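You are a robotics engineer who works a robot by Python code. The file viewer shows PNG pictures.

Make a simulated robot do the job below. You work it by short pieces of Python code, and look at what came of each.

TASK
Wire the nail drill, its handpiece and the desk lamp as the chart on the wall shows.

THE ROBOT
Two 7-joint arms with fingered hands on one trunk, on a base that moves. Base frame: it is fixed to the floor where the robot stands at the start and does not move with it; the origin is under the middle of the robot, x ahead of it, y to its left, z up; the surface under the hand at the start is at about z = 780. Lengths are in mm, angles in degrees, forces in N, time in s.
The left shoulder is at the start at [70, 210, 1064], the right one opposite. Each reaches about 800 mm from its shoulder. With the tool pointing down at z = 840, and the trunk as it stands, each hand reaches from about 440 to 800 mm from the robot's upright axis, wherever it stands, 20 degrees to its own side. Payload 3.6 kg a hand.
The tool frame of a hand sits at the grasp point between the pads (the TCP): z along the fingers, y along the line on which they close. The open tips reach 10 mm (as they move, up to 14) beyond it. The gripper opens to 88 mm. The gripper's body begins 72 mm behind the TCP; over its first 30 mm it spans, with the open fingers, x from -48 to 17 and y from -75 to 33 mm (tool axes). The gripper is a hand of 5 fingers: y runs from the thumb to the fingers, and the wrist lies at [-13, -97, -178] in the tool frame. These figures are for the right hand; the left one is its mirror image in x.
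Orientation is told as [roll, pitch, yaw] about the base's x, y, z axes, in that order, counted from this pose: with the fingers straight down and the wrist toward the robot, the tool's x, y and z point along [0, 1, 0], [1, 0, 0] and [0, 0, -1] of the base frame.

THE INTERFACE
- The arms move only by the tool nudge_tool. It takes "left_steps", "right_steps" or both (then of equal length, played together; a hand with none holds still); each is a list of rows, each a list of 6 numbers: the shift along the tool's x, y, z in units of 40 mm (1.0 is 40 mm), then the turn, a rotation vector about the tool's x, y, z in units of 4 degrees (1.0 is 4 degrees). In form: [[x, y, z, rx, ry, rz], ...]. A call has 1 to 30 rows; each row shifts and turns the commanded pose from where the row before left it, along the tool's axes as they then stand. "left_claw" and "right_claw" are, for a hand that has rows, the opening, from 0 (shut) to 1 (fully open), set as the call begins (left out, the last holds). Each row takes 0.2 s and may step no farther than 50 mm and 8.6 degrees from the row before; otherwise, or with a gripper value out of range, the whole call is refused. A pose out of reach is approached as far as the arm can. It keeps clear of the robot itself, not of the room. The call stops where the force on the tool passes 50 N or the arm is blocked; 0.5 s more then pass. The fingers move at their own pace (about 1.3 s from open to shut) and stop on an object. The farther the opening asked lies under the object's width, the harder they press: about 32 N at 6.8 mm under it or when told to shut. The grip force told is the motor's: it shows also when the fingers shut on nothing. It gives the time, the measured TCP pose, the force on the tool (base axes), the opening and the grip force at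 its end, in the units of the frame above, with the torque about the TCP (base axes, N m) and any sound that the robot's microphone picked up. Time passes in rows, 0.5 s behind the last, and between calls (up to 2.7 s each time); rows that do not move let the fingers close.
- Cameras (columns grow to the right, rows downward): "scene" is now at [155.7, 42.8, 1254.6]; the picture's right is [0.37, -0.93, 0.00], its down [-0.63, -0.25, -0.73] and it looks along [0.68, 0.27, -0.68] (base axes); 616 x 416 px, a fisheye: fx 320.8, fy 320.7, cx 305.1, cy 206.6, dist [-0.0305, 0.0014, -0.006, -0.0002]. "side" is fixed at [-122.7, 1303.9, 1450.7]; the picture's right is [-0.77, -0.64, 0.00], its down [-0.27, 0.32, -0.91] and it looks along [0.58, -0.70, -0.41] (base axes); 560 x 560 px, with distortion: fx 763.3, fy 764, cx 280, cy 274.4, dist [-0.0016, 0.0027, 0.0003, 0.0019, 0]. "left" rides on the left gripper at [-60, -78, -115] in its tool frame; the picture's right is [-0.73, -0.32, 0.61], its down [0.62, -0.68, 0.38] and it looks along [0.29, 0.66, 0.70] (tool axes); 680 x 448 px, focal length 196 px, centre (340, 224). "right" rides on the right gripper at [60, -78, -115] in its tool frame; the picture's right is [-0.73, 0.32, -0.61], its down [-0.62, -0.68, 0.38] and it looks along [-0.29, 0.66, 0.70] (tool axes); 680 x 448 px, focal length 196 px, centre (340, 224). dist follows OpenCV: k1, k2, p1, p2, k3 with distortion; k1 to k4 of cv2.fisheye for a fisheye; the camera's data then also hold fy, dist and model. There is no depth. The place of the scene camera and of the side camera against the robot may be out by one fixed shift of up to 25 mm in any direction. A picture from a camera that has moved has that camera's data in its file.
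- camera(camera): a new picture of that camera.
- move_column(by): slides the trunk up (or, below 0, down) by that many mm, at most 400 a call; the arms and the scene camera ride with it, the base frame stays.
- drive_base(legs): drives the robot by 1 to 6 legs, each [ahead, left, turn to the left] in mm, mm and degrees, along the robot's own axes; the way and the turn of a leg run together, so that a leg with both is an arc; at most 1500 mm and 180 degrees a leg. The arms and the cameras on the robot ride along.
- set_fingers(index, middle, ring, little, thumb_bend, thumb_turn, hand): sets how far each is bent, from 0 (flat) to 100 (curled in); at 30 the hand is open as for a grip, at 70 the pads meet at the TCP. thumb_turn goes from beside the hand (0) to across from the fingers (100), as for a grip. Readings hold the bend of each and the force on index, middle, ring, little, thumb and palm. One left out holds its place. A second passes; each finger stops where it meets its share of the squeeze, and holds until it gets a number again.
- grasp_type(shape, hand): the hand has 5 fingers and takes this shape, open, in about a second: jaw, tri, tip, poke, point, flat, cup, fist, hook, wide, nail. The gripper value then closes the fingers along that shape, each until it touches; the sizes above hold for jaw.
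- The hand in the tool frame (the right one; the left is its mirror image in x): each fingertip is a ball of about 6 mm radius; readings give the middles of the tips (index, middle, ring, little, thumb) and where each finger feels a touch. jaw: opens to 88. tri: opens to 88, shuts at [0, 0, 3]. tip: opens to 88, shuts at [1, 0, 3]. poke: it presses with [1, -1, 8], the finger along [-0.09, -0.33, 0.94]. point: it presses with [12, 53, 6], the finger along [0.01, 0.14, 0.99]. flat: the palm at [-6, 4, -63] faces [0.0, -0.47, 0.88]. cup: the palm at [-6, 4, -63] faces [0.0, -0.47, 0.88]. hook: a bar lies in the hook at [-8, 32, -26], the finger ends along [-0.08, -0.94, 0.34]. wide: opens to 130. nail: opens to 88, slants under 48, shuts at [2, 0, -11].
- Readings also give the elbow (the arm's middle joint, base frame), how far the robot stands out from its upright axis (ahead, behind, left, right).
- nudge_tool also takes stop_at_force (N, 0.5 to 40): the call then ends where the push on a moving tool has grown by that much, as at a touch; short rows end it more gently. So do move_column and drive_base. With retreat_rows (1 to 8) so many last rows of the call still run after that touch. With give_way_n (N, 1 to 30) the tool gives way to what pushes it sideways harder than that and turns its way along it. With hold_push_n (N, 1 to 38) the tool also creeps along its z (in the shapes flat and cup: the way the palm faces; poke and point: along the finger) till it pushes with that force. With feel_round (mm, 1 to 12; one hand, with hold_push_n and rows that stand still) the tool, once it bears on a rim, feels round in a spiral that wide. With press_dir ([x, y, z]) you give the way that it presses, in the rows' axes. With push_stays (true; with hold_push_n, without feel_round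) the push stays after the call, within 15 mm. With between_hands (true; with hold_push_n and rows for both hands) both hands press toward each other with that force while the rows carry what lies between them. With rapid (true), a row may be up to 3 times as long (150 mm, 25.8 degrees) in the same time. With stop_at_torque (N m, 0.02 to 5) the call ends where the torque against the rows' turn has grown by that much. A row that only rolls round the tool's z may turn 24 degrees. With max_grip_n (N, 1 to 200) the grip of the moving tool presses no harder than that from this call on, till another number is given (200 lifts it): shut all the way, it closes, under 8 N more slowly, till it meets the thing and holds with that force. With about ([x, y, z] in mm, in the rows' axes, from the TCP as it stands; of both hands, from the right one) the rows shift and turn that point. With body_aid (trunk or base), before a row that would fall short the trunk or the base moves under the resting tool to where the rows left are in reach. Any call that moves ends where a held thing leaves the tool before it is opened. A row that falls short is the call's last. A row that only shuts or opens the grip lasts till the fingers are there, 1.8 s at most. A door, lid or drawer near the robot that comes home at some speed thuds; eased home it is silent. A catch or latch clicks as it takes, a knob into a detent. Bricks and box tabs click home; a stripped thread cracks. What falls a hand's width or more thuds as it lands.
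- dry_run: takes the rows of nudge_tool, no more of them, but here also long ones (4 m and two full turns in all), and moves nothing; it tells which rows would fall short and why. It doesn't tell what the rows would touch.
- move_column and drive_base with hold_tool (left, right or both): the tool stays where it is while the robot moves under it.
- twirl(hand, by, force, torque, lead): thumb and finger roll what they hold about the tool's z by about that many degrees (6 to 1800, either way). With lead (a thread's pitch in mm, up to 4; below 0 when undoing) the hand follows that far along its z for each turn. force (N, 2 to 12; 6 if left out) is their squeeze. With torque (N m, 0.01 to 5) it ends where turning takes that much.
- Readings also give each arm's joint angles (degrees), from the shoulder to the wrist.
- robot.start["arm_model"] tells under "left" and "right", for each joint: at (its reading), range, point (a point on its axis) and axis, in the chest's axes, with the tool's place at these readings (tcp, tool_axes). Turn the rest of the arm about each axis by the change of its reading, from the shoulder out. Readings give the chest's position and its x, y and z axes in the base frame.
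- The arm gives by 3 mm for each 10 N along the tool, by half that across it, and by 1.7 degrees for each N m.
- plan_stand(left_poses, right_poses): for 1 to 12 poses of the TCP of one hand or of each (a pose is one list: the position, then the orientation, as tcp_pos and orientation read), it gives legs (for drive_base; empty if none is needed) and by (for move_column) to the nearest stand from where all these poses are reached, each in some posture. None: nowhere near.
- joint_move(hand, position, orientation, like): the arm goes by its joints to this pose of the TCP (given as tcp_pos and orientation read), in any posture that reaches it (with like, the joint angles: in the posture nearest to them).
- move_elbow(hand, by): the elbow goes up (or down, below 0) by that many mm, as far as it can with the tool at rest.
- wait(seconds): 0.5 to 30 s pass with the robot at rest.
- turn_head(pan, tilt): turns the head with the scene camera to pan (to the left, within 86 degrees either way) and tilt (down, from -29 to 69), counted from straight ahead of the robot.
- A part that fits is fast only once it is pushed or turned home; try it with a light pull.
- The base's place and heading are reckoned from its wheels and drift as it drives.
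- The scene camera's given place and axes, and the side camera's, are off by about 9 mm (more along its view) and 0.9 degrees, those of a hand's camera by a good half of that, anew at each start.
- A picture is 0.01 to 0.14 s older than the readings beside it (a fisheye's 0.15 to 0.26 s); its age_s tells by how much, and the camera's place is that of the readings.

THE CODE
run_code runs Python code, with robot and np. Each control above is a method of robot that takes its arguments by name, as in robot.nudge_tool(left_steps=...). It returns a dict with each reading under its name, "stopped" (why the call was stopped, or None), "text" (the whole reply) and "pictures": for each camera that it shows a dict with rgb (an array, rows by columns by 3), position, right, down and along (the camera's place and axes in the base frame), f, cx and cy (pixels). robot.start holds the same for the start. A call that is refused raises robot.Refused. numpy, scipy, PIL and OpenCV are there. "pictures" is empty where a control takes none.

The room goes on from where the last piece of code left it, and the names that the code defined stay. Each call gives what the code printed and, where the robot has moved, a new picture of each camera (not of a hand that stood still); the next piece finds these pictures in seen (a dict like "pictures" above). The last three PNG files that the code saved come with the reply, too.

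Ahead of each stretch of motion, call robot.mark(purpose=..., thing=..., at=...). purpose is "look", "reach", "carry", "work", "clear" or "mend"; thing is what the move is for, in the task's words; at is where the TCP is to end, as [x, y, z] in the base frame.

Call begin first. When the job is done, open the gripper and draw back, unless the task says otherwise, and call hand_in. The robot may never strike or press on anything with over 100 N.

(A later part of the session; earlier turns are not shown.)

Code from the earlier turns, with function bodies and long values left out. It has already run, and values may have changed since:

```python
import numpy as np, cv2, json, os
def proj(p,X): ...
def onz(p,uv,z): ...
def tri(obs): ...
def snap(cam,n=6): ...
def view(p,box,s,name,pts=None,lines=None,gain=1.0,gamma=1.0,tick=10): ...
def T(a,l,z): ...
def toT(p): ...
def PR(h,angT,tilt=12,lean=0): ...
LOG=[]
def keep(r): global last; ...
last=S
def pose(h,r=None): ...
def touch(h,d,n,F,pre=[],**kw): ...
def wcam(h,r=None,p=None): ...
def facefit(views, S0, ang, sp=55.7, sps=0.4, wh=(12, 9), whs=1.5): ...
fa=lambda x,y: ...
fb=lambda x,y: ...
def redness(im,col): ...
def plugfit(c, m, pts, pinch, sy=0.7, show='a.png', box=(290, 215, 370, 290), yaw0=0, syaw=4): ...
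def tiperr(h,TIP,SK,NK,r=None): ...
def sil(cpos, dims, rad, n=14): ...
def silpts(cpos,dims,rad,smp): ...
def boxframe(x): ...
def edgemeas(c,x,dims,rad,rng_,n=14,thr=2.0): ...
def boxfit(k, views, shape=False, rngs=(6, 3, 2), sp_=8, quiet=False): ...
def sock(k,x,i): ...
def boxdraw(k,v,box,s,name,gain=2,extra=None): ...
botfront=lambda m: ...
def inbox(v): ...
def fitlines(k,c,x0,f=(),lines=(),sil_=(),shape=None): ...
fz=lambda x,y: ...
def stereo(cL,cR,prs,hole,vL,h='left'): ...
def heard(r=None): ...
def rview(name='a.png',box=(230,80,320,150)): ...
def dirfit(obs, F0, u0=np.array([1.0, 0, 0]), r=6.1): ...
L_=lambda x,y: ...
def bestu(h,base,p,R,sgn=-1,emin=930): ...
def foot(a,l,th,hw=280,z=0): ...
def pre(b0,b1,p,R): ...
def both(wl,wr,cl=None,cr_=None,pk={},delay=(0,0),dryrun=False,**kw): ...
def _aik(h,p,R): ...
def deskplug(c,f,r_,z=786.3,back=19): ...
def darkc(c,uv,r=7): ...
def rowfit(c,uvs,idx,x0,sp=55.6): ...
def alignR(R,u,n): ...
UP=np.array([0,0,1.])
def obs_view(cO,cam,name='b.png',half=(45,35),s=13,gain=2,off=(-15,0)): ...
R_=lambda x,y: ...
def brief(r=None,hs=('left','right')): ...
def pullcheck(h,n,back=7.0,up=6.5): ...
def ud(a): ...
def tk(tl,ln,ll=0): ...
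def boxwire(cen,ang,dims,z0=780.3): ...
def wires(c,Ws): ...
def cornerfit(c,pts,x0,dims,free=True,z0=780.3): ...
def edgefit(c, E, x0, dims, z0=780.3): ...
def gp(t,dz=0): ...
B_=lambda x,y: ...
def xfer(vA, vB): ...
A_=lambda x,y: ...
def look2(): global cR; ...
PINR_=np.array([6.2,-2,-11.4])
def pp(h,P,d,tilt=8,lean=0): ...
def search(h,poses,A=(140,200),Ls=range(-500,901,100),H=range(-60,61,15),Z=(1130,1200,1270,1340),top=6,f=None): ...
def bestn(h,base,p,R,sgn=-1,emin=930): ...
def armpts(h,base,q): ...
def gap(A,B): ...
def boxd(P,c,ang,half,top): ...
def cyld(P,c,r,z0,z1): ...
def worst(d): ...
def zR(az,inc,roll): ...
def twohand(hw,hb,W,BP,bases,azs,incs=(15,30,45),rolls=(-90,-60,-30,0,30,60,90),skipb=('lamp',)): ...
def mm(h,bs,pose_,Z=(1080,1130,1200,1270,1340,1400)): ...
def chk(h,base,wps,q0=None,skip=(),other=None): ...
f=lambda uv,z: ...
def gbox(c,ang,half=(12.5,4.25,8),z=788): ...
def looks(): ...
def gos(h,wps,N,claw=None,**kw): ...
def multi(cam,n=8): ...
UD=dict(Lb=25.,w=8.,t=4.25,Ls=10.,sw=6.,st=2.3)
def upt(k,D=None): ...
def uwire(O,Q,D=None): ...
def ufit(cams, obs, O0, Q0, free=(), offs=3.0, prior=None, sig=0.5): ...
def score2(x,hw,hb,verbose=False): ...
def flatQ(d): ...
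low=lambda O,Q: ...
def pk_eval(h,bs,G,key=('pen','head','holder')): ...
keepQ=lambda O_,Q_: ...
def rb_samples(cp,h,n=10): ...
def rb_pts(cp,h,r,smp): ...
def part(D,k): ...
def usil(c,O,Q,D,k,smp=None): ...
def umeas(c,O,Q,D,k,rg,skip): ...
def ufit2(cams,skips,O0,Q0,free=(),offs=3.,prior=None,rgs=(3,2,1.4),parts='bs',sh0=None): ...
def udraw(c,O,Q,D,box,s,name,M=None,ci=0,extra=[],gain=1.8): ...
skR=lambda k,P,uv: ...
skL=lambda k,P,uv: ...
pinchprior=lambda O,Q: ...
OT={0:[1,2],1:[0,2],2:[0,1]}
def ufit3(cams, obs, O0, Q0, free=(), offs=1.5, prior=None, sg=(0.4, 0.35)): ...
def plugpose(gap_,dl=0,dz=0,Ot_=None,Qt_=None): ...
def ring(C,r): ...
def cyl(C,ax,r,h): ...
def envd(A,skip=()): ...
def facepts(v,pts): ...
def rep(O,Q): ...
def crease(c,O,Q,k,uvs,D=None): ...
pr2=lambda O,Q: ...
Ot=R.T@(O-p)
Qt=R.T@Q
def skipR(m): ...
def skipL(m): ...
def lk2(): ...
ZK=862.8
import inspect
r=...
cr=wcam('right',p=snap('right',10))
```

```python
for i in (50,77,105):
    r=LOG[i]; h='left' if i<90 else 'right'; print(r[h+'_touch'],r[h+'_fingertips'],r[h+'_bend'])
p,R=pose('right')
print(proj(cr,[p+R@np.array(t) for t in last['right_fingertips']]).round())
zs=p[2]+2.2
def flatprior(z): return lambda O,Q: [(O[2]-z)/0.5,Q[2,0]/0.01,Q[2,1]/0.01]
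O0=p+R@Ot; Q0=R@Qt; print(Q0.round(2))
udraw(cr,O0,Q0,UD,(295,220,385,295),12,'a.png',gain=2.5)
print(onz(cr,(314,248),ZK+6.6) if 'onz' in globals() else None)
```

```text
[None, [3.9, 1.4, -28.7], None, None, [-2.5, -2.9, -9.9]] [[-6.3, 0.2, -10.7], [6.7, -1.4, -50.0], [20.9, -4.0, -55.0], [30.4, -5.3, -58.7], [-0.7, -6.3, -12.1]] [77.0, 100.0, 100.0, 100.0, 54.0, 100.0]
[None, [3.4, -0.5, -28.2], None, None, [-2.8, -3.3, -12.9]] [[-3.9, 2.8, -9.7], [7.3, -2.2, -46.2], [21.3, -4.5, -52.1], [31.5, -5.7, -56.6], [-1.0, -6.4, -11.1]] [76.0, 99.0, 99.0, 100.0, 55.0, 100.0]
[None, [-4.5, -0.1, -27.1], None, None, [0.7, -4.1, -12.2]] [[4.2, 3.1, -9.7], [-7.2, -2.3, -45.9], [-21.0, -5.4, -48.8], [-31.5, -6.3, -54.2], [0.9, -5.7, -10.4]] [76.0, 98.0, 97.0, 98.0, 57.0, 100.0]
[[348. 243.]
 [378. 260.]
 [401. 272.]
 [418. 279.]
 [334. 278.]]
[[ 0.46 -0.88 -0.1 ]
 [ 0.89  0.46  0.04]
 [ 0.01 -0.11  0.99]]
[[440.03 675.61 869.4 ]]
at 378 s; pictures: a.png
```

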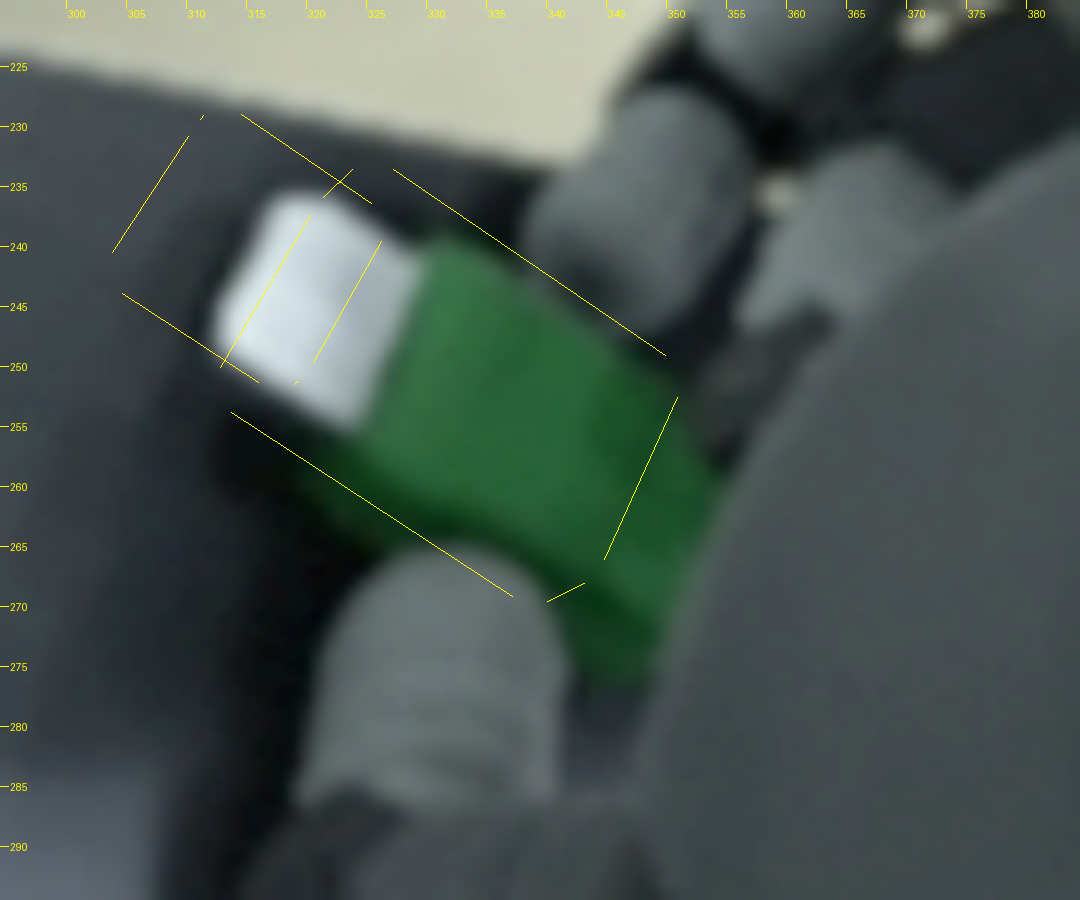

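```python
def zz(pts,o,s): return [(x/s+o[0]-.5,y/s+o[1]-.5) for x,y in pts]
Z=lambda *p:zz(p,(295,220),12)
obs=[(0,'s',(1,1,1),Z((222,310),(262,215))),(0,'s',(0,-1,1),Z((345,200),(405,248))),(0,'s',(0,1,-1),Z((232,365),(335,428))),
(0,'b',(0,-1,1),Z((478,247),(675,385))),(0,'b',(0,1,-1),Z((318,512),(372,550),(578,662))),(0,'b',(1,1,1),Z((418,265),(365,415)))]
def pri(O,Q): return [(O[2]-(p[2]+4.5+4.45))/2,Q[2,0]/0.06,Q[2,1]/0.03]
O1,Q1,_,_=ufit3([cr],obs,O0-Q0[:,0]*6,Q0,prior=pri)
udraw(cr,O1,Q1,UD,(295,220,385,295),12,'a.png',gain=2.5)
print('in tool',(R.T@(O1-p)).round(1),(R.T@Q1).round(2), 'rear',(R.T@(O1-Q1[:,0]*UD['Lb']-p)).round(1))
# finger pads as seen
for t in (PINR_+[0,17,1],PINR_+[0,-16,0]): print(proj(cr,p+R@t))
```

```text
front T [656.4 457.4 872.8] dir 43.4 pitch 6.9 roll 0.9 {} shift [] sd [1.5 1.3 2.7] sd roll,pitch,yaw [2.  3.3 2.7]
   res [[-0.2, 1.4], [0.4, -0.5], [2.1, 3.3], [-0.2, 0.6], [-4.4, -4.7, -0.1], [0.3, -2.2]]
in tool [16.9 -0.6 -9.4] [[ 1.   -0.02  0.05]
 [-0.02 -1.    0.02]
 [ 0.05 -0.02 -1.  ]] rear [ -7.8   0.  -10.8]
[[343.39 240.52]]
[[329.03 276.2 ]]
at 378 s; pictures: a.png
```

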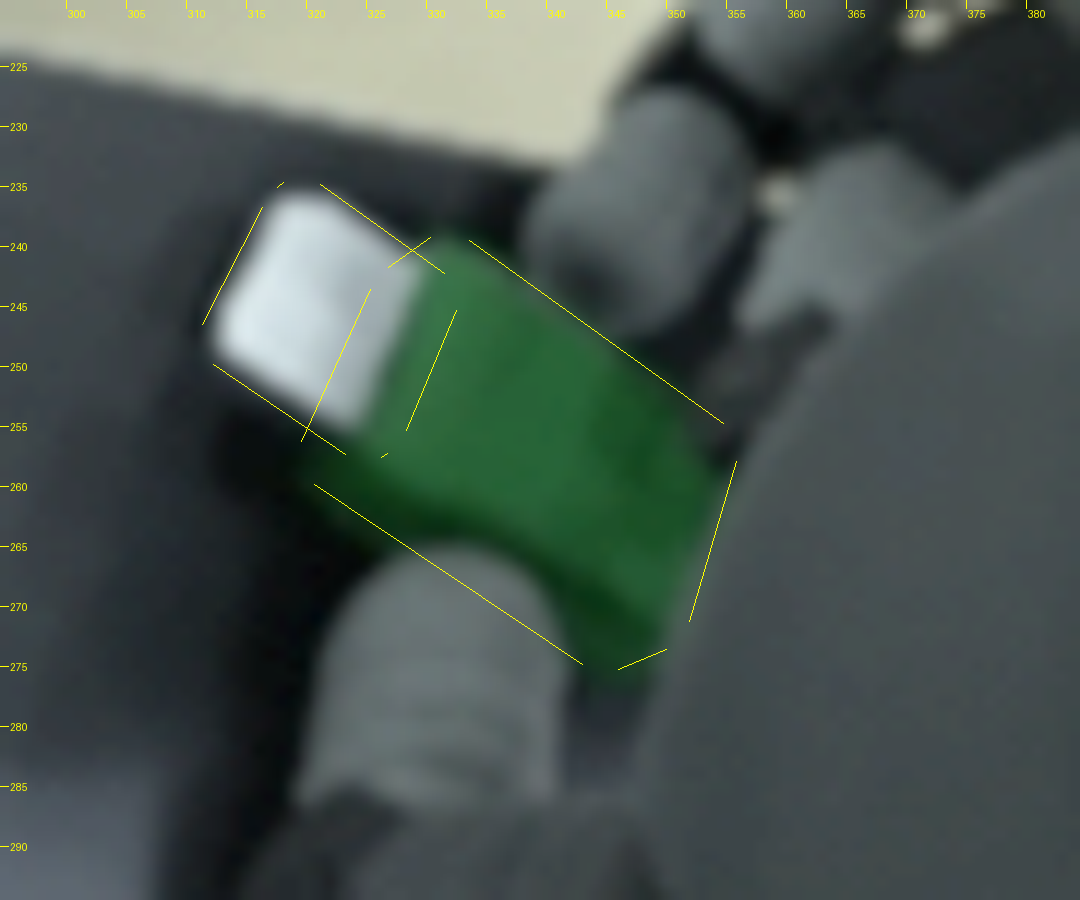

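```python
p,R=pose('right'); d=-ud(43)*21+R[:,1]*1.8+UP*0.2
robot.mark(purpose='mend',thing='green USB plug (grip it behind its shoulders)',at=(p+d).round().tolist())
r=gos('right',[(p+d,R)],5)
cr2=wcam('right',p=snap('right',10)); view(cr2,(275,205,375,295),11,'b.png',gain=2.8,gamma=.8,tick=5); udraw(cr2,O1,Q1,UD,(275,205,375,295),11,'a.png',gain=2.5)
```

```text
t 379.4 stopped: None base [-114.5, 759.1, -6.5] chest [-114.3, 756.2, 1132.1]
right T [632.6 430.4 861.1] ori [10.0, 0.0, -26.2] F [-0.3, 0.3, -0.2] M [0.02, 0.01, -0.01] open 21.2 grip 0.0 
    q [101.1, 23.5, -121.9, 104.0, 50.8, -63.7, 120.4] ff [0.1, 0.0, 0.0, 0.1, 0.0, 0.1]
at 380 s; pictures: scene, right, side, b.png, a.png
```

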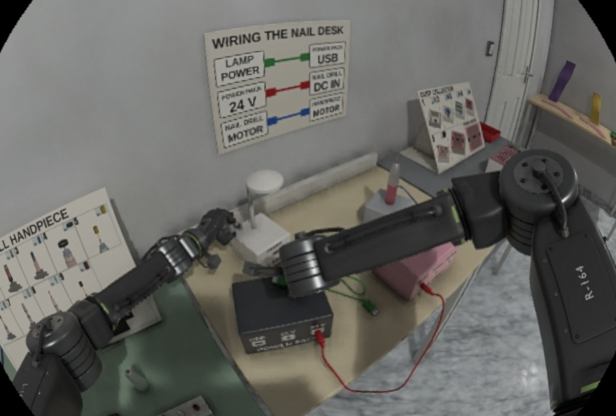

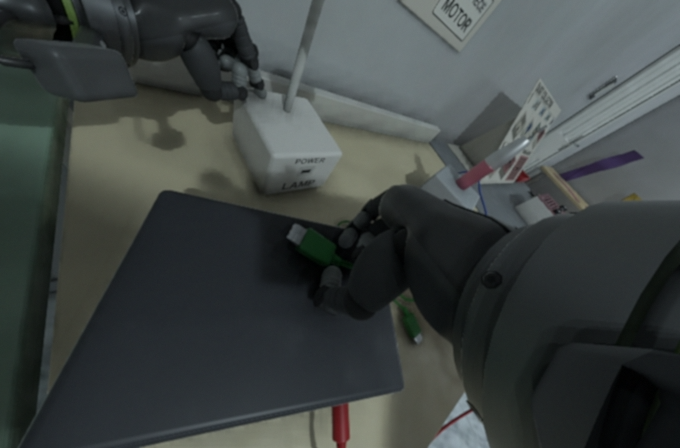

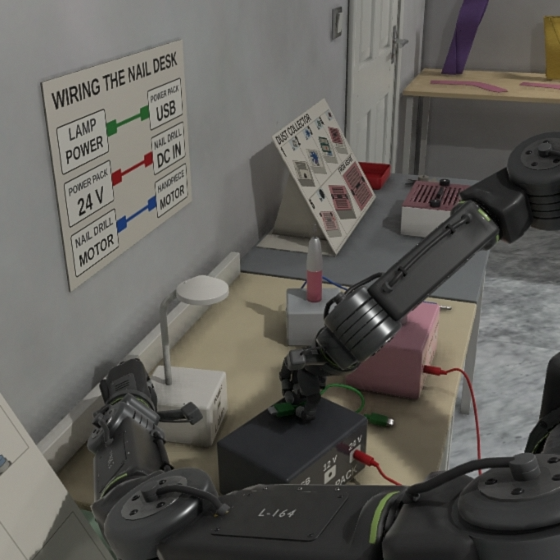

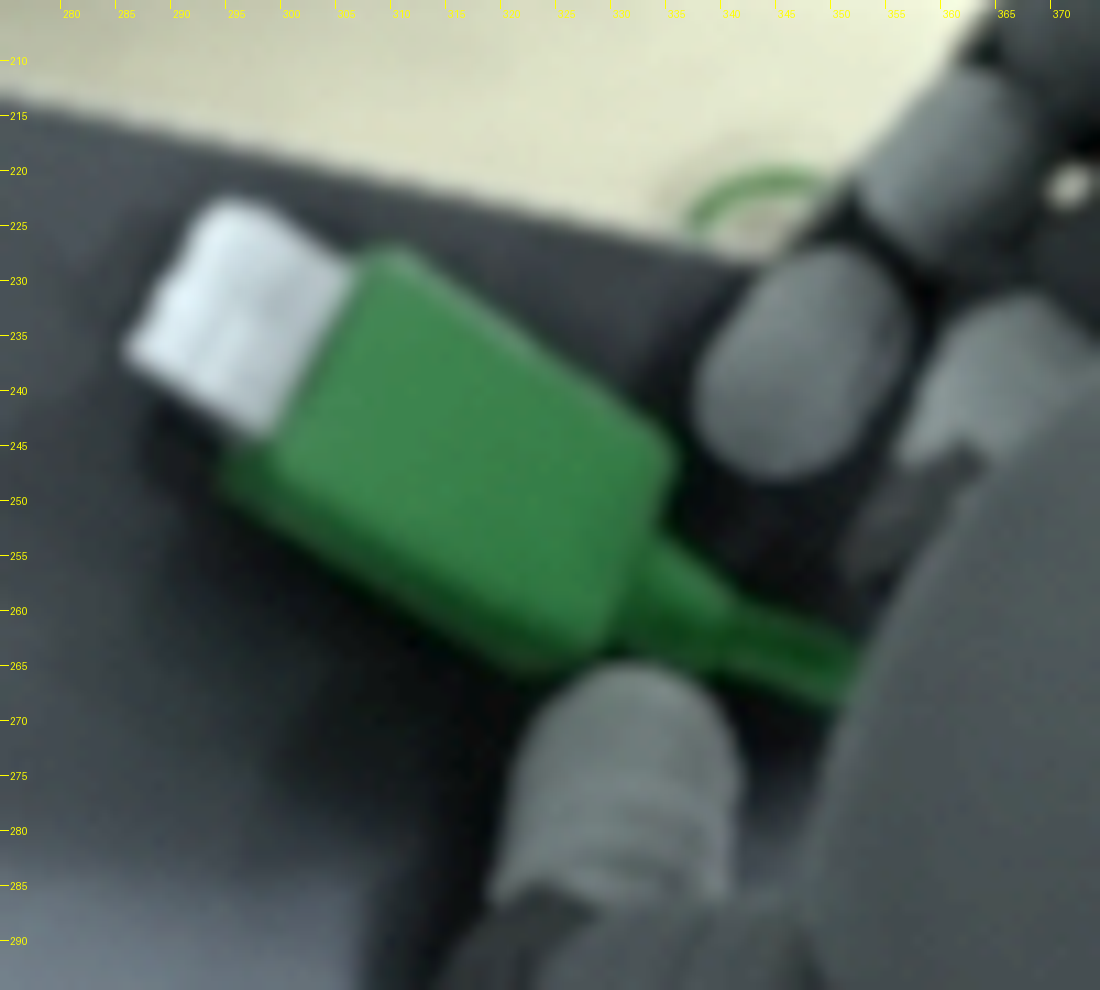

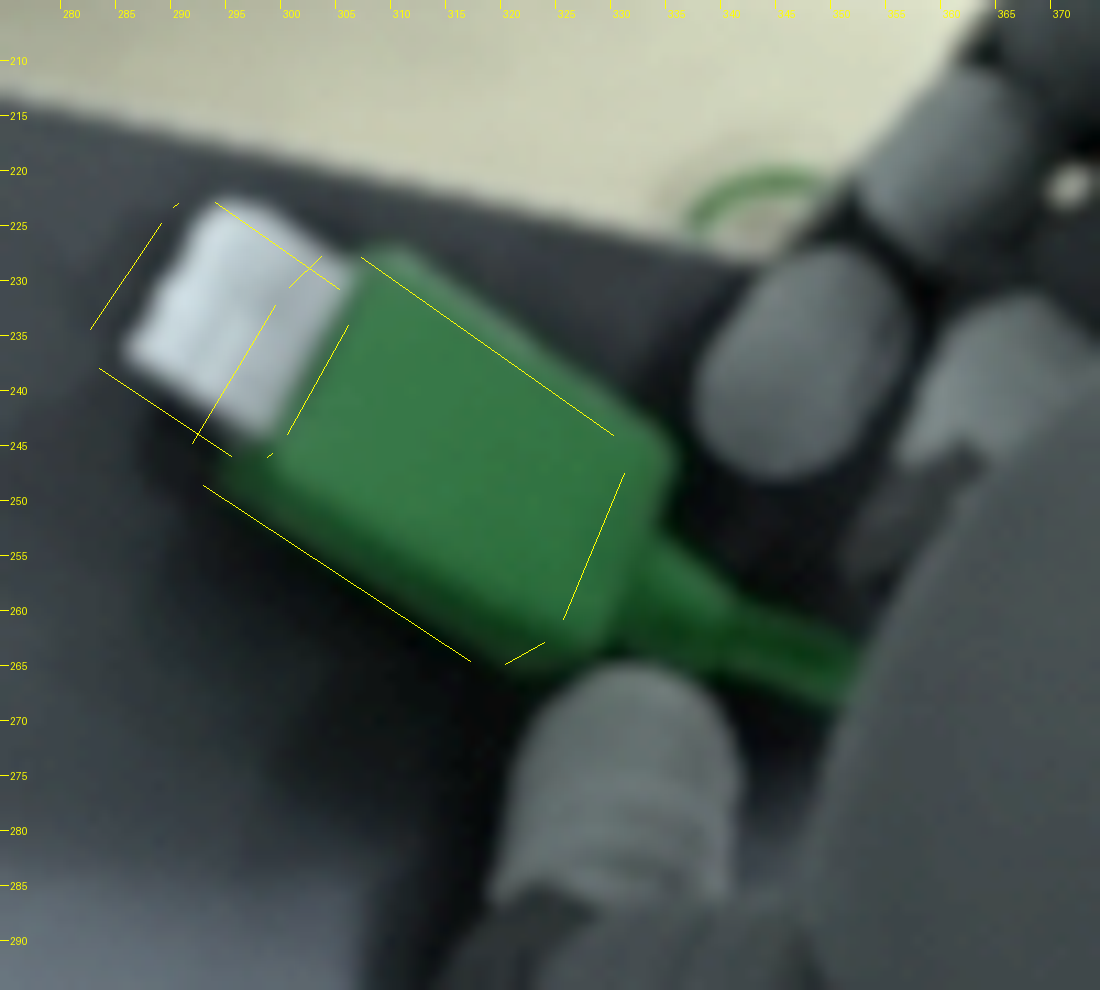

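```python
Z2=lambda *p:zz(p,(275,205),11)
obs2=obs+[(1,'s',(1,1,1),Z2((135,335),(205,222))),(1,'s',(0,-1,1),Z2((270,213),(345,258))),(1,'s',(0,1,-1),Z2((140,372),(245,432))),
(1,'b',(0,-1,1),Z2((420,265),(650,420))),(1,'b',(0,1,-1),Z2((240,515),(490,662))),(1,'b',(1,1,1),Z2((350,275),(275,425))),(1,'b',(1,-1,1),Z2((674,490),(622,605)))]
p,R=pose('right')
for fr in ((),('Lb','w','t','Ls')):
    O2,Q2,D2,sh=ufit3([cr,cr2],obs2,O1,Q1,free=fr,offs=.3,prior=lambda O,Q:[Q[2,0]/0.04,Q[2,1]/0.02])
    print('in tool',(R.T@(O2-p)).round(1),(R.T@Q2).round(2)[:,0], 'rear',(R.T@(O2-Q2[:,0]*D2['Lb']-p)).round(1))
udraw(cr2,O2+sh[1],Q2,D2,(275,205,375,295),11,'a.png',gain=2.5)
# pad ball centres (camera frame): radius 6
for uv,name in (((344.8,240.3),'index'),((331.2,274.2),'thumb')):
    ray=cr2['along']+cr2['right']*(uv[0]-340)/196+cr2['down']*(uv[1]-224)/196; c0=R.T@(cr2['position']-p); d=R.T@ray
    print(name,[(c0+d*(z-c0[2])/d[2]).round(1) for z in(-10,-11.5)])
```

```text
front T [654.9 459.9 877. ] dir 44.1 pitch 6.9 roll 0.7 {} shift [[ 0.2 -3.1  0.4]] sd [0.6 0.6 1.2] sd roll,pitch,yaw [1.3 1.7 1.1]
   res [[-0.2, 1.1], [0.1, -0.9], [3.6, 4.5], [-0.9, -0.6], [-2.9, -3.3, 0.8], [1.2, -0.9], [-0.5, -0.0], [-0.3, 1.2], [0.3, 2.3], [0.3, 1.7], [-5.8, -2.4], [1.2, -0.8], [-1.1, 0.7]]
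in tool [38.5 -7.  -9.3] [ 1.   -0.04  0.05] rear [ 13.8  -6.1 -10.6]
front T [655.9 457.8 873.8] dir 44.0 pitch 7.0 roll 0.7 {'Lb': 25.3, 'w': 8.68, 't': 4.57, 'Ls': 9.48} shift [[ 0.1 -2.5  0.4]] sd [1.3 1.2 2.4] sd roll,pitch,yaw [1.4 2.  1.2]
   res [[-0.1, 1.1], [0.4, -0.6], [2.6, 3.5], [-2.5, -2.2], [-1.8, -2.2, 1.8], [1.2, -0.9], [-0.3, 0.1], [0.7, 2.2], [-0.1, 1.9], [-0.9, 0.6], [-3.6, -0.3], [1.2, -0.7], [-1.5, 0.3]]
in tool [37.4 -4.8 -6.3] [ 1.   -0.04  0.05] rear [12.2 -3.9 -7.7]
index [array([  5. ,  16.5, -10. ]), array([  5.7,  15.2, -11.5])]
thumb [array([  4.6, -15. , -10. ]), array([  5.3, -15.8, -11.5])]
at 380 s; pictures: a.png
```

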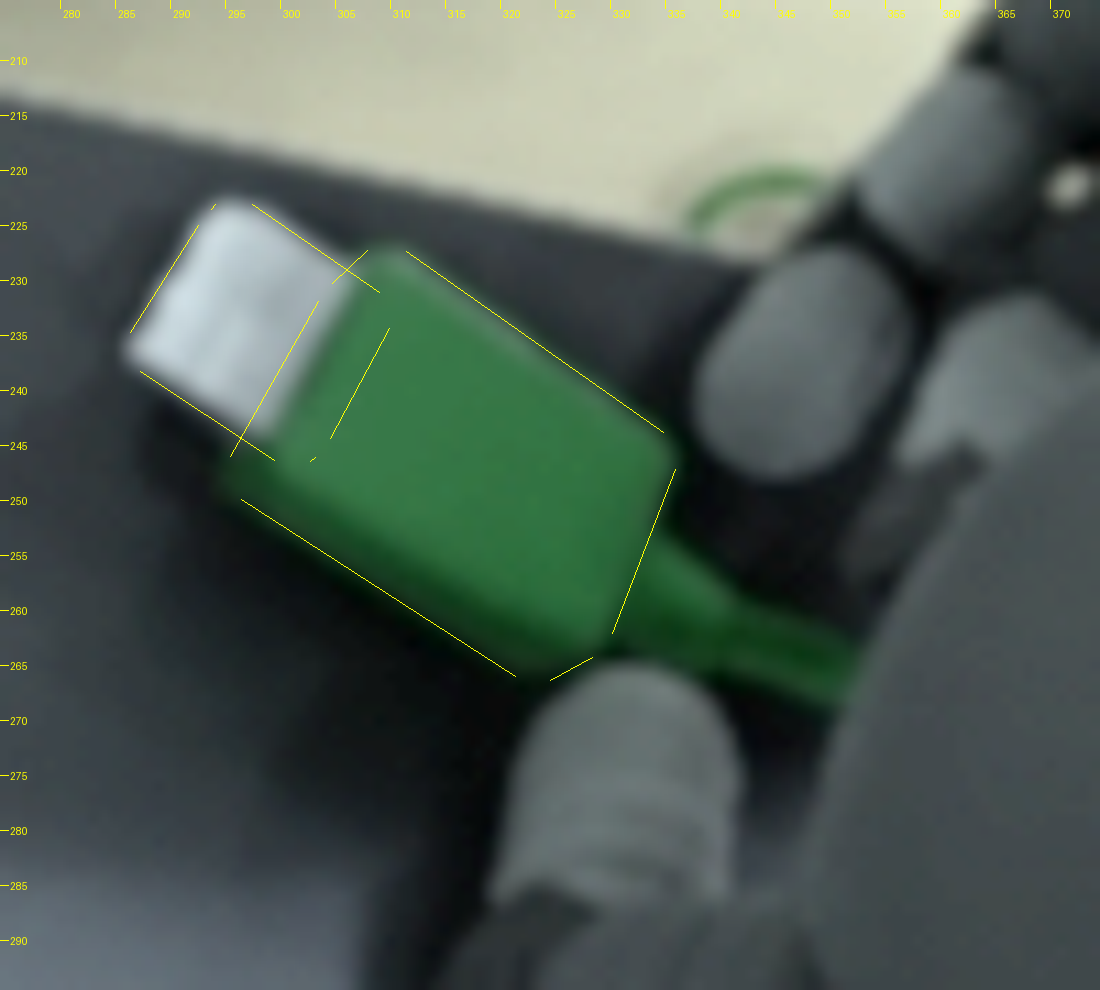

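```python
for name,uvA,uvB in (('shell near tip',(312.4,247.6),(285.8,236.3)),('shell far tip',(318.0,235.3),(294.5,222.4)),('body far front',(331.5,238.8),(309.6,226.6)),('shell near root',(323.7,255.2),(298.5,244.3)),('body near front low',(319.5,259.5),(294.3,248.5))):
    X=tri([cr,cr2],[uvA,uvB]) if True else None
    print(name,X if not isinstance(X,tuple) else X)
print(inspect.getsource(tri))
```

```text
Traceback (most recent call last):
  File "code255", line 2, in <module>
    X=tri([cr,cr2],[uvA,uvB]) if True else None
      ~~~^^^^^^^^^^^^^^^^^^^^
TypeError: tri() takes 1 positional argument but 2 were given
at 380 s; pictures: none, as the robot has not moved
```

```python
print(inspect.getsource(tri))
for name,uvA,uvB in (('shell near tip',(312.4,247.6),(285.8,236.3)),('shell far tip',(318.0,235.3),(294.5,222.4)),('body far front',(331.5,238.8),(309.6,226.6)),('shell near root',(323.7,255.2),(298.5,244.3)),('body near front low',(319.5,259.5),(294.3,248.5))):
    X=tri([(cr,uvA),(cr2,uvB)]); print(name,X)
view(cr,(295,220,355,280),16,'a.png',gain=2.8,gamma=.8,tick=5); view(cr2,(275,210,335,270),16,'b.png',gain=2.8,gamma=.8,tick=5)
```

```text
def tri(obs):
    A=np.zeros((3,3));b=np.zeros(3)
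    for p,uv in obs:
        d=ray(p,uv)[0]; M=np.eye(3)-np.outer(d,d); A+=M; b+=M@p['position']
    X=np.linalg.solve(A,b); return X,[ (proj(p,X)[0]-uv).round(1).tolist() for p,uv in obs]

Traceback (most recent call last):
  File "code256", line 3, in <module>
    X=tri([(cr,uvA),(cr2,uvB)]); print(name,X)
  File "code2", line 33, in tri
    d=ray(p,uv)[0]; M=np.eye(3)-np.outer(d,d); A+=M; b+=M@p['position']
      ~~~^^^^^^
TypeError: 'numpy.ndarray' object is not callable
at 380 s; pictures: none, as the robot has not moved
```

```python
import linecache,re,ast
def srcs():
    out={}
    for k in range(1,400):
        L=linecache.getlines('code%d'%k)
        if L: out[k]=''.join(L)
    return out
S_=srcs(); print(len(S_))
defs={}
for k,s in S_.items():
    try: t=ast.parse(s)
    except Exception: continue
    for nd in t.body:
        if isinstance(nd,ast.FunctionDef): defs[nd.name]=(k,ast.get_source_segment(s,nd))
bad=[n for n in defs if not callable(globals().get(n))]; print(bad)
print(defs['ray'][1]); exec(compile(defs['ray'][1],'rayfix','exec'),globals())
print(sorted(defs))
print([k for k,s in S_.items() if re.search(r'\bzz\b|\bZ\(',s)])
```

```text
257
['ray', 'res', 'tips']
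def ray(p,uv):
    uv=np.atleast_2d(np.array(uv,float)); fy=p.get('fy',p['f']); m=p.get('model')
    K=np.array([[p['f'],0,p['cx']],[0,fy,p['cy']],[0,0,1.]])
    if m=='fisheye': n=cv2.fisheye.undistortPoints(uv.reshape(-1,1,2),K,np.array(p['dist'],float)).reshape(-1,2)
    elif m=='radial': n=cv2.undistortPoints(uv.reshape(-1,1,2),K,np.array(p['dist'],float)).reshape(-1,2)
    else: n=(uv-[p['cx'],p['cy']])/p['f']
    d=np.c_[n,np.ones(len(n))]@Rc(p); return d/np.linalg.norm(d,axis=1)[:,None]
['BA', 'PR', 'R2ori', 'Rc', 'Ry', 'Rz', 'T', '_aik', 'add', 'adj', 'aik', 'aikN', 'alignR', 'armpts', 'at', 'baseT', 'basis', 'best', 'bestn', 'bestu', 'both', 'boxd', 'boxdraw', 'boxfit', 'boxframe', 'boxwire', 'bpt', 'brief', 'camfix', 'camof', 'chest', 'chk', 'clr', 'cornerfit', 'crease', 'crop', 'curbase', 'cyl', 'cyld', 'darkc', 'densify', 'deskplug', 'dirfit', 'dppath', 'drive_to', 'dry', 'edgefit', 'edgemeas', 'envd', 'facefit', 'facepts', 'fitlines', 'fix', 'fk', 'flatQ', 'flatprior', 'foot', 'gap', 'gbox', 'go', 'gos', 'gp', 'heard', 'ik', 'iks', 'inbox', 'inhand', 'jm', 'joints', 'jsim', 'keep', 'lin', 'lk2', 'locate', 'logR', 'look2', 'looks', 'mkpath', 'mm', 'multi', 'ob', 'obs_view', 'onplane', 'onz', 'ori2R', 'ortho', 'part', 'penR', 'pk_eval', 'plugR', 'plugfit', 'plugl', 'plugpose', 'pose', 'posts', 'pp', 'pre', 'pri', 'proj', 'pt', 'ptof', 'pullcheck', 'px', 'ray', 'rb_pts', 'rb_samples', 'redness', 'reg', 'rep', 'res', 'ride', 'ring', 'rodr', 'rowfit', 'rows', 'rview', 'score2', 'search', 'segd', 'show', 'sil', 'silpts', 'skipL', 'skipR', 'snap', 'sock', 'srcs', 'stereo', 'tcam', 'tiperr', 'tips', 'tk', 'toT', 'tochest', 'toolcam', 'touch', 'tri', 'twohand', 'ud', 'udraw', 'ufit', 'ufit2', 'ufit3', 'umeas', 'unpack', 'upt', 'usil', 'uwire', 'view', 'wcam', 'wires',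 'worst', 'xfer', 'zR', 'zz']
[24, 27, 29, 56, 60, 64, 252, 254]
at 380 s; pictures: none, as the robot has not moved
```

```python
print([n for n,(k,s) in defs.items() if re.search(r'\bzz\b|\bZ\b',s)])
for name,uvA,uvB in (('shell near tip',(312.4,247.6),(285.8,236.3)),('shell far tip',(318.0,235.3),(294.5,222.4)),('body far front',(331.5,238.8),(309.6,226.6)),('shell near root',(323.7,255.2),(298.5,244.3)),('body near front low',(319.5,259.5),(294.3,248.5))):
    X=tri([(cr,uvA),(cr2,uvB)]); print(name,toT(X[0]).round(1),X[1])
view(cr,(295,220,355,280),16,'a.png',gain=2.8,gamma=.8,tick=5); view(cr2,(275,210,335,270),16,'b.png',gain=2.8,gamma=.8,tick=5)
```

```text
['search', 'mm', 'zz']
shell near tip [661.7 462.2 864.3] [[0.0, -0.1], [-0.0, 0.1]]
shell far tip [671.6 452.  863. ] [[0.6, -1.0], [-0.6, 1.0]]
body far front [667.1 439.7 860.6] [[0.5, -1.0], [-0.6, 1.0]]
shell near root [654.6 453.8 861.4] [[0.1, -0.2], [-0.1, 0.2]]
body near front low [653.1 456.7 858.2] [[0.1, -0.3], [-0.2, 0.3]]
at 380 s; pictures: a.png, b.png
```

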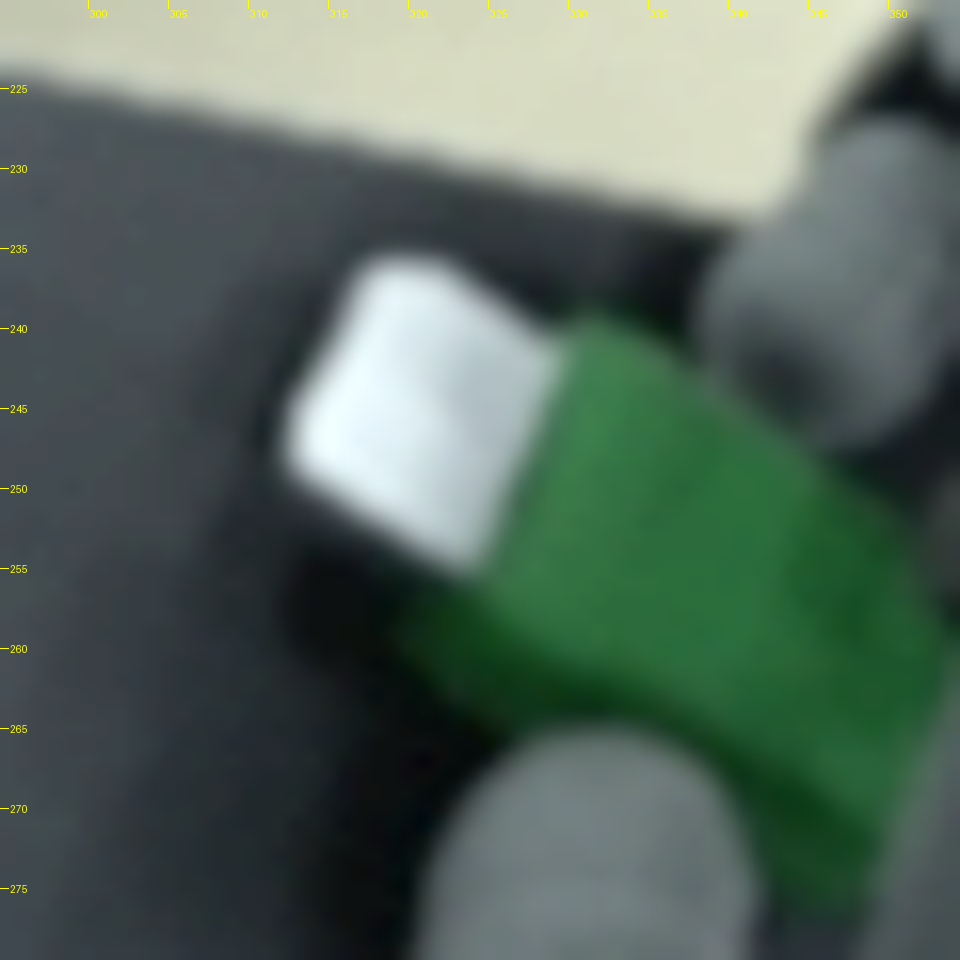

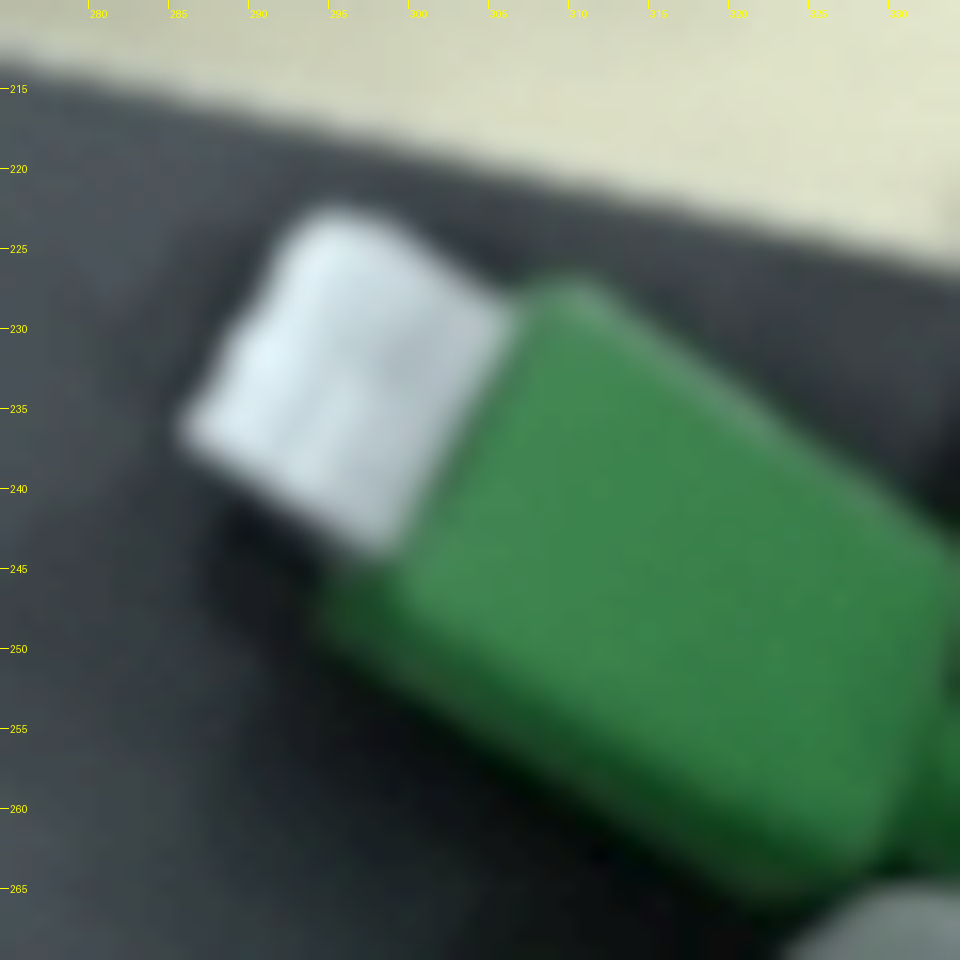

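```python
p,R=pose('right'); B=p+R@np.array([5.2,0.2,-10.8]); u=ud(44); l=ud(134)
print('ball mid',toT(B).round(1))
for zs in (862,863.3,865):
    a=onz(cr2,Z2((676,468))[0],zs+8.5)[0]; b=onz(cr2,Z2((603,628))[0],zs+8.5)[0]; f1=onz(cr2,Z2((385,255))[0],zs+8.5)[0]; f2=onz(cr2,Z2((268,465))[0],zs+8.5)[0]
    e=onz(cr2,Z2((735,635))[0],zs+4)[0]; e2=onz(cr2,Z2((840,680))[0],zs+3)[0]
    g=lambda X:np.array([(X-B)@u,(X-B)@l]).round(1)
    print(zs,'rear far',g(a),'rear near',g(b),'front far',g(f1),'front near',g(f2),'relief end',g(e),'cord',g(e2))
```

```text
ball mid [635.1 432.4 872.6]
862 rear far [ 3.7 -7.2] rear near [4.3 6.7] front far [ 28.4 -10. ] front near [28.5  8.5] relief end [-6.  -0.7] cord [-15.   -2.5]
863.3 rear far [ 4.  -6.3] rear near [4.7 7.4] front far [28.5 -9.1] front near [28.6  9.2] relief end [-5.6  0.1] cord [-14.5  -1.7]
865 rear far [ 4.5 -5.1] rear near [5.1 8.4] front far [28.7 -7.8] front near [28.7 10.2] relief end [-5.   1.1] cord [-13.8  -0.6]
at 380 s; pictures: none, as the robot has not moved
```

```python
r=touch('right',np.array([0,0,-5.5])-ud(44)*0.6,6,2.2)
r=keep(robot.nudge_tool(right_steps=[[0]*6],right_claw=0.0,max_grip_n=5,hold_push_n=2.5)); brief(r,('right',)); print(r.get('right_touch'),r['right_fingertips'])
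cr3=wcam('right',p=snap('right',10)); view(cr3,(275,205,375,295),11,'b.png',gain=2.8,gamma=.8,tick=5)
```

```text
t 381.0 stopped: stopped in row 3 (right hand): the force on the tool changed by as much as was asked; the commanded pose now lies on the row's line, as far along as the tool got base [-114.5, 759.1, -6.5] chest [-114.3, 756.3, 1132.0]
right T [632.8 429.9 860. ] ori [10.0, 0.0, -26.2] F [0.5, 0.5, 0.6] M [-0.02, 0.02, -0.01] open 21.4 grip 0.0 
    q [101.0, 23.6, -121.9, 104.1, 50.7, -63.8, 120.4] ff [0.4, 0.0, 0.0, 0.1, 0.1, 0.0]
t 383.2 stopped: None base [-114.5, 759.1, -6.5] chest [-114.4, 756.1, 1132.1]
right T [633.5 430.  860.1] ori [10.0, 0.0, -26.2] F [-0.4, -1.8, 2.6] M [0.01, -0.02, 0.0] open 1.6 grip 4.8 
    q [100.9, 23.6, -121.8, 103.9, 50.7, -63.7, 120.3] ff [4.3, 0.1, 0.0, 0.1, 4.9, 0.1]
[[3.7, 1.0, -9.6], None, None, None, [1.6, -5.5, -9.1]] [[4.1, 4.3, -10.2], [-7.2, -2.9, -47.2], [-21.7, -5.4, -52.8], [-30.4, -6.2, -58.0], [2.7, -9.2, -12.3]]
at 383 s; pictures: scene, right, side, b.png
```

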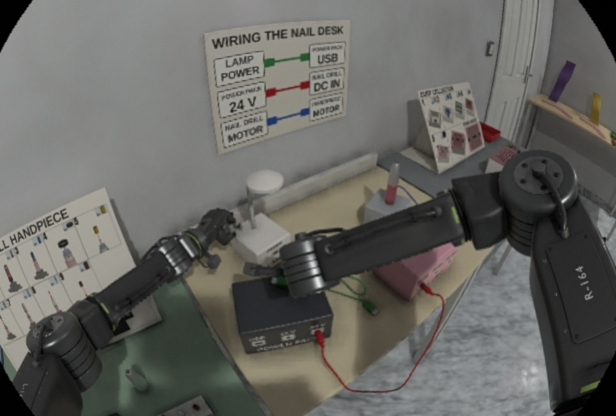

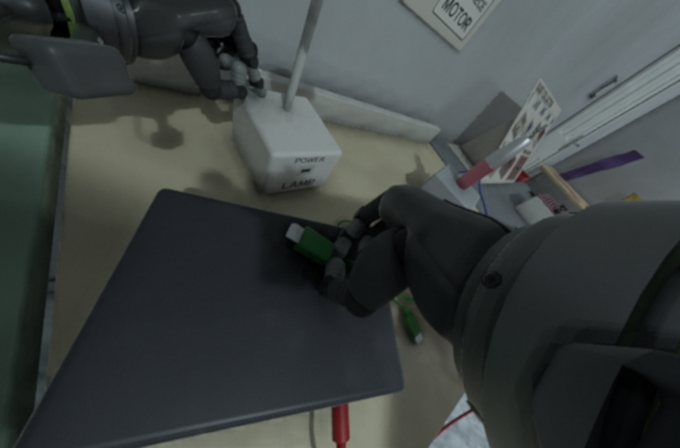

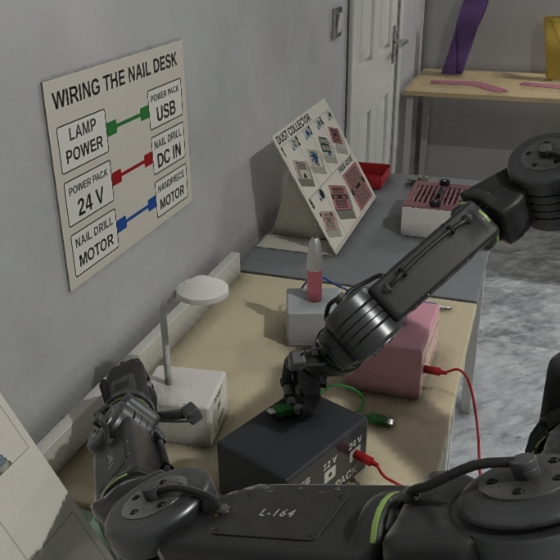

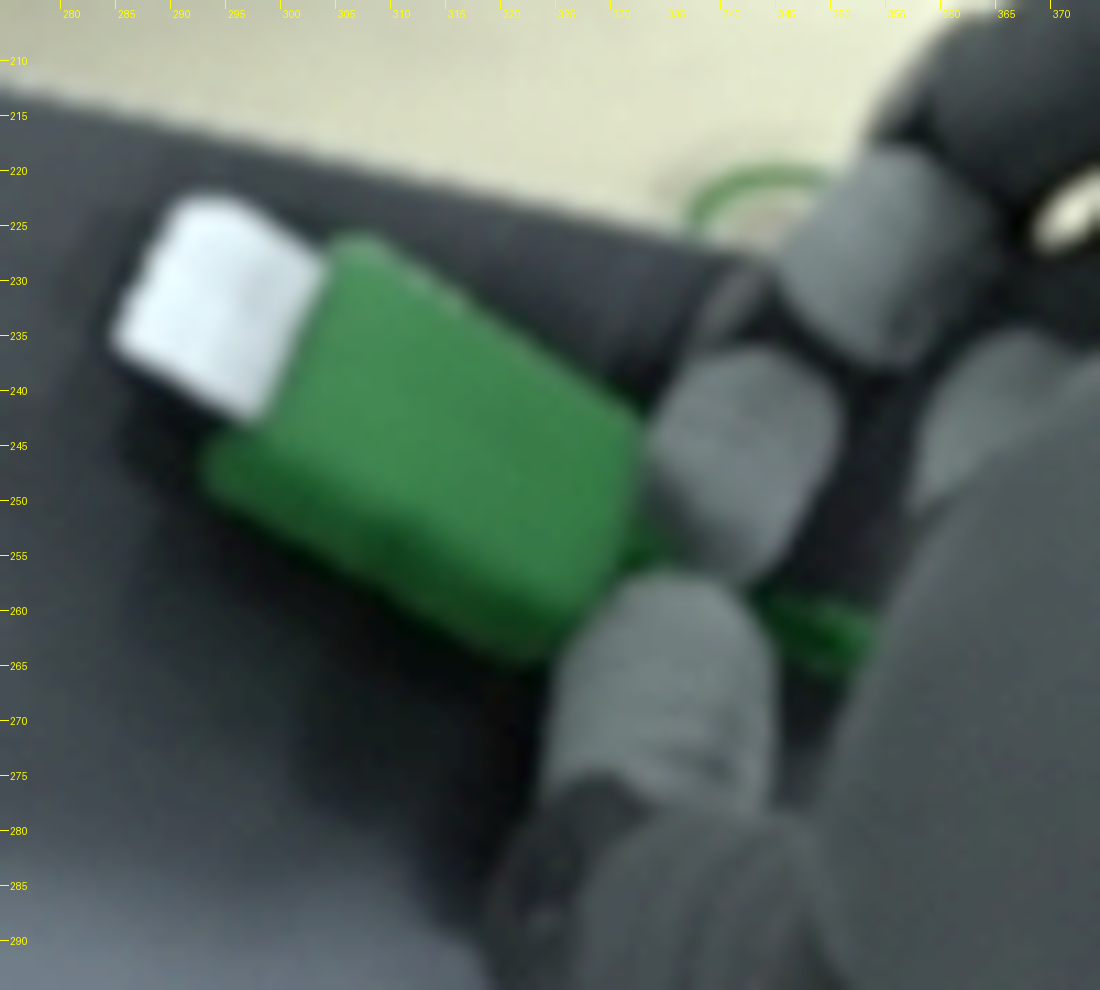

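```python
p,R=pose('right'); g=T(648,428,874)
robot.mark(purpose='carry',thing='green USB plug to the lamp POWER socket',at=g.round().tolist())
r=gos('right',[(p+UP*7,R),(g,PR('right',37,10,1))],7); print(r.get('right_touch'),r['right_fingertips'])
cr4=wcam('right',p=snap('right',10)); view(cr4,(275,205,375,295),11,'b.png',gain=2.8,gamma=.8,tick=5)
ss=snap('side',6); view(ss,(250,370,350,440),11,'c.png',gain=2,gamma=.8)
```

```text
t 385.0 stopped: None base [-114.5, 759.1, -6.5] chest [-114.1, 756.3, 1132.1]
right T [646.7 428.1 871.8] ori [9.8, 0.8, -31.2] F [-0.3, 0.6, 0.3] M [-0.01, -0.03, 0.02] open 1.3 grip 4.6 
    q [101.1, 21.3, -119.6, 99.8, 55.4, -66.7, 120.3] ff [3.2, 0.1, 0.1, 0.0, 3.3, 0.0]
[[2.8, 0.3, -9.5], None, None, None, [2.9, -6.1, -10.0]] [[4.1, 4.3, -10.2], [-7.2, -2.2, -47.9], [-21.8, -3.6, -53.8], [-30.6, -5.2, -57.9], [2.7, -9.2, -12.3]]
at 385 s; pictures: scene, right, side, b.png, c.png
```

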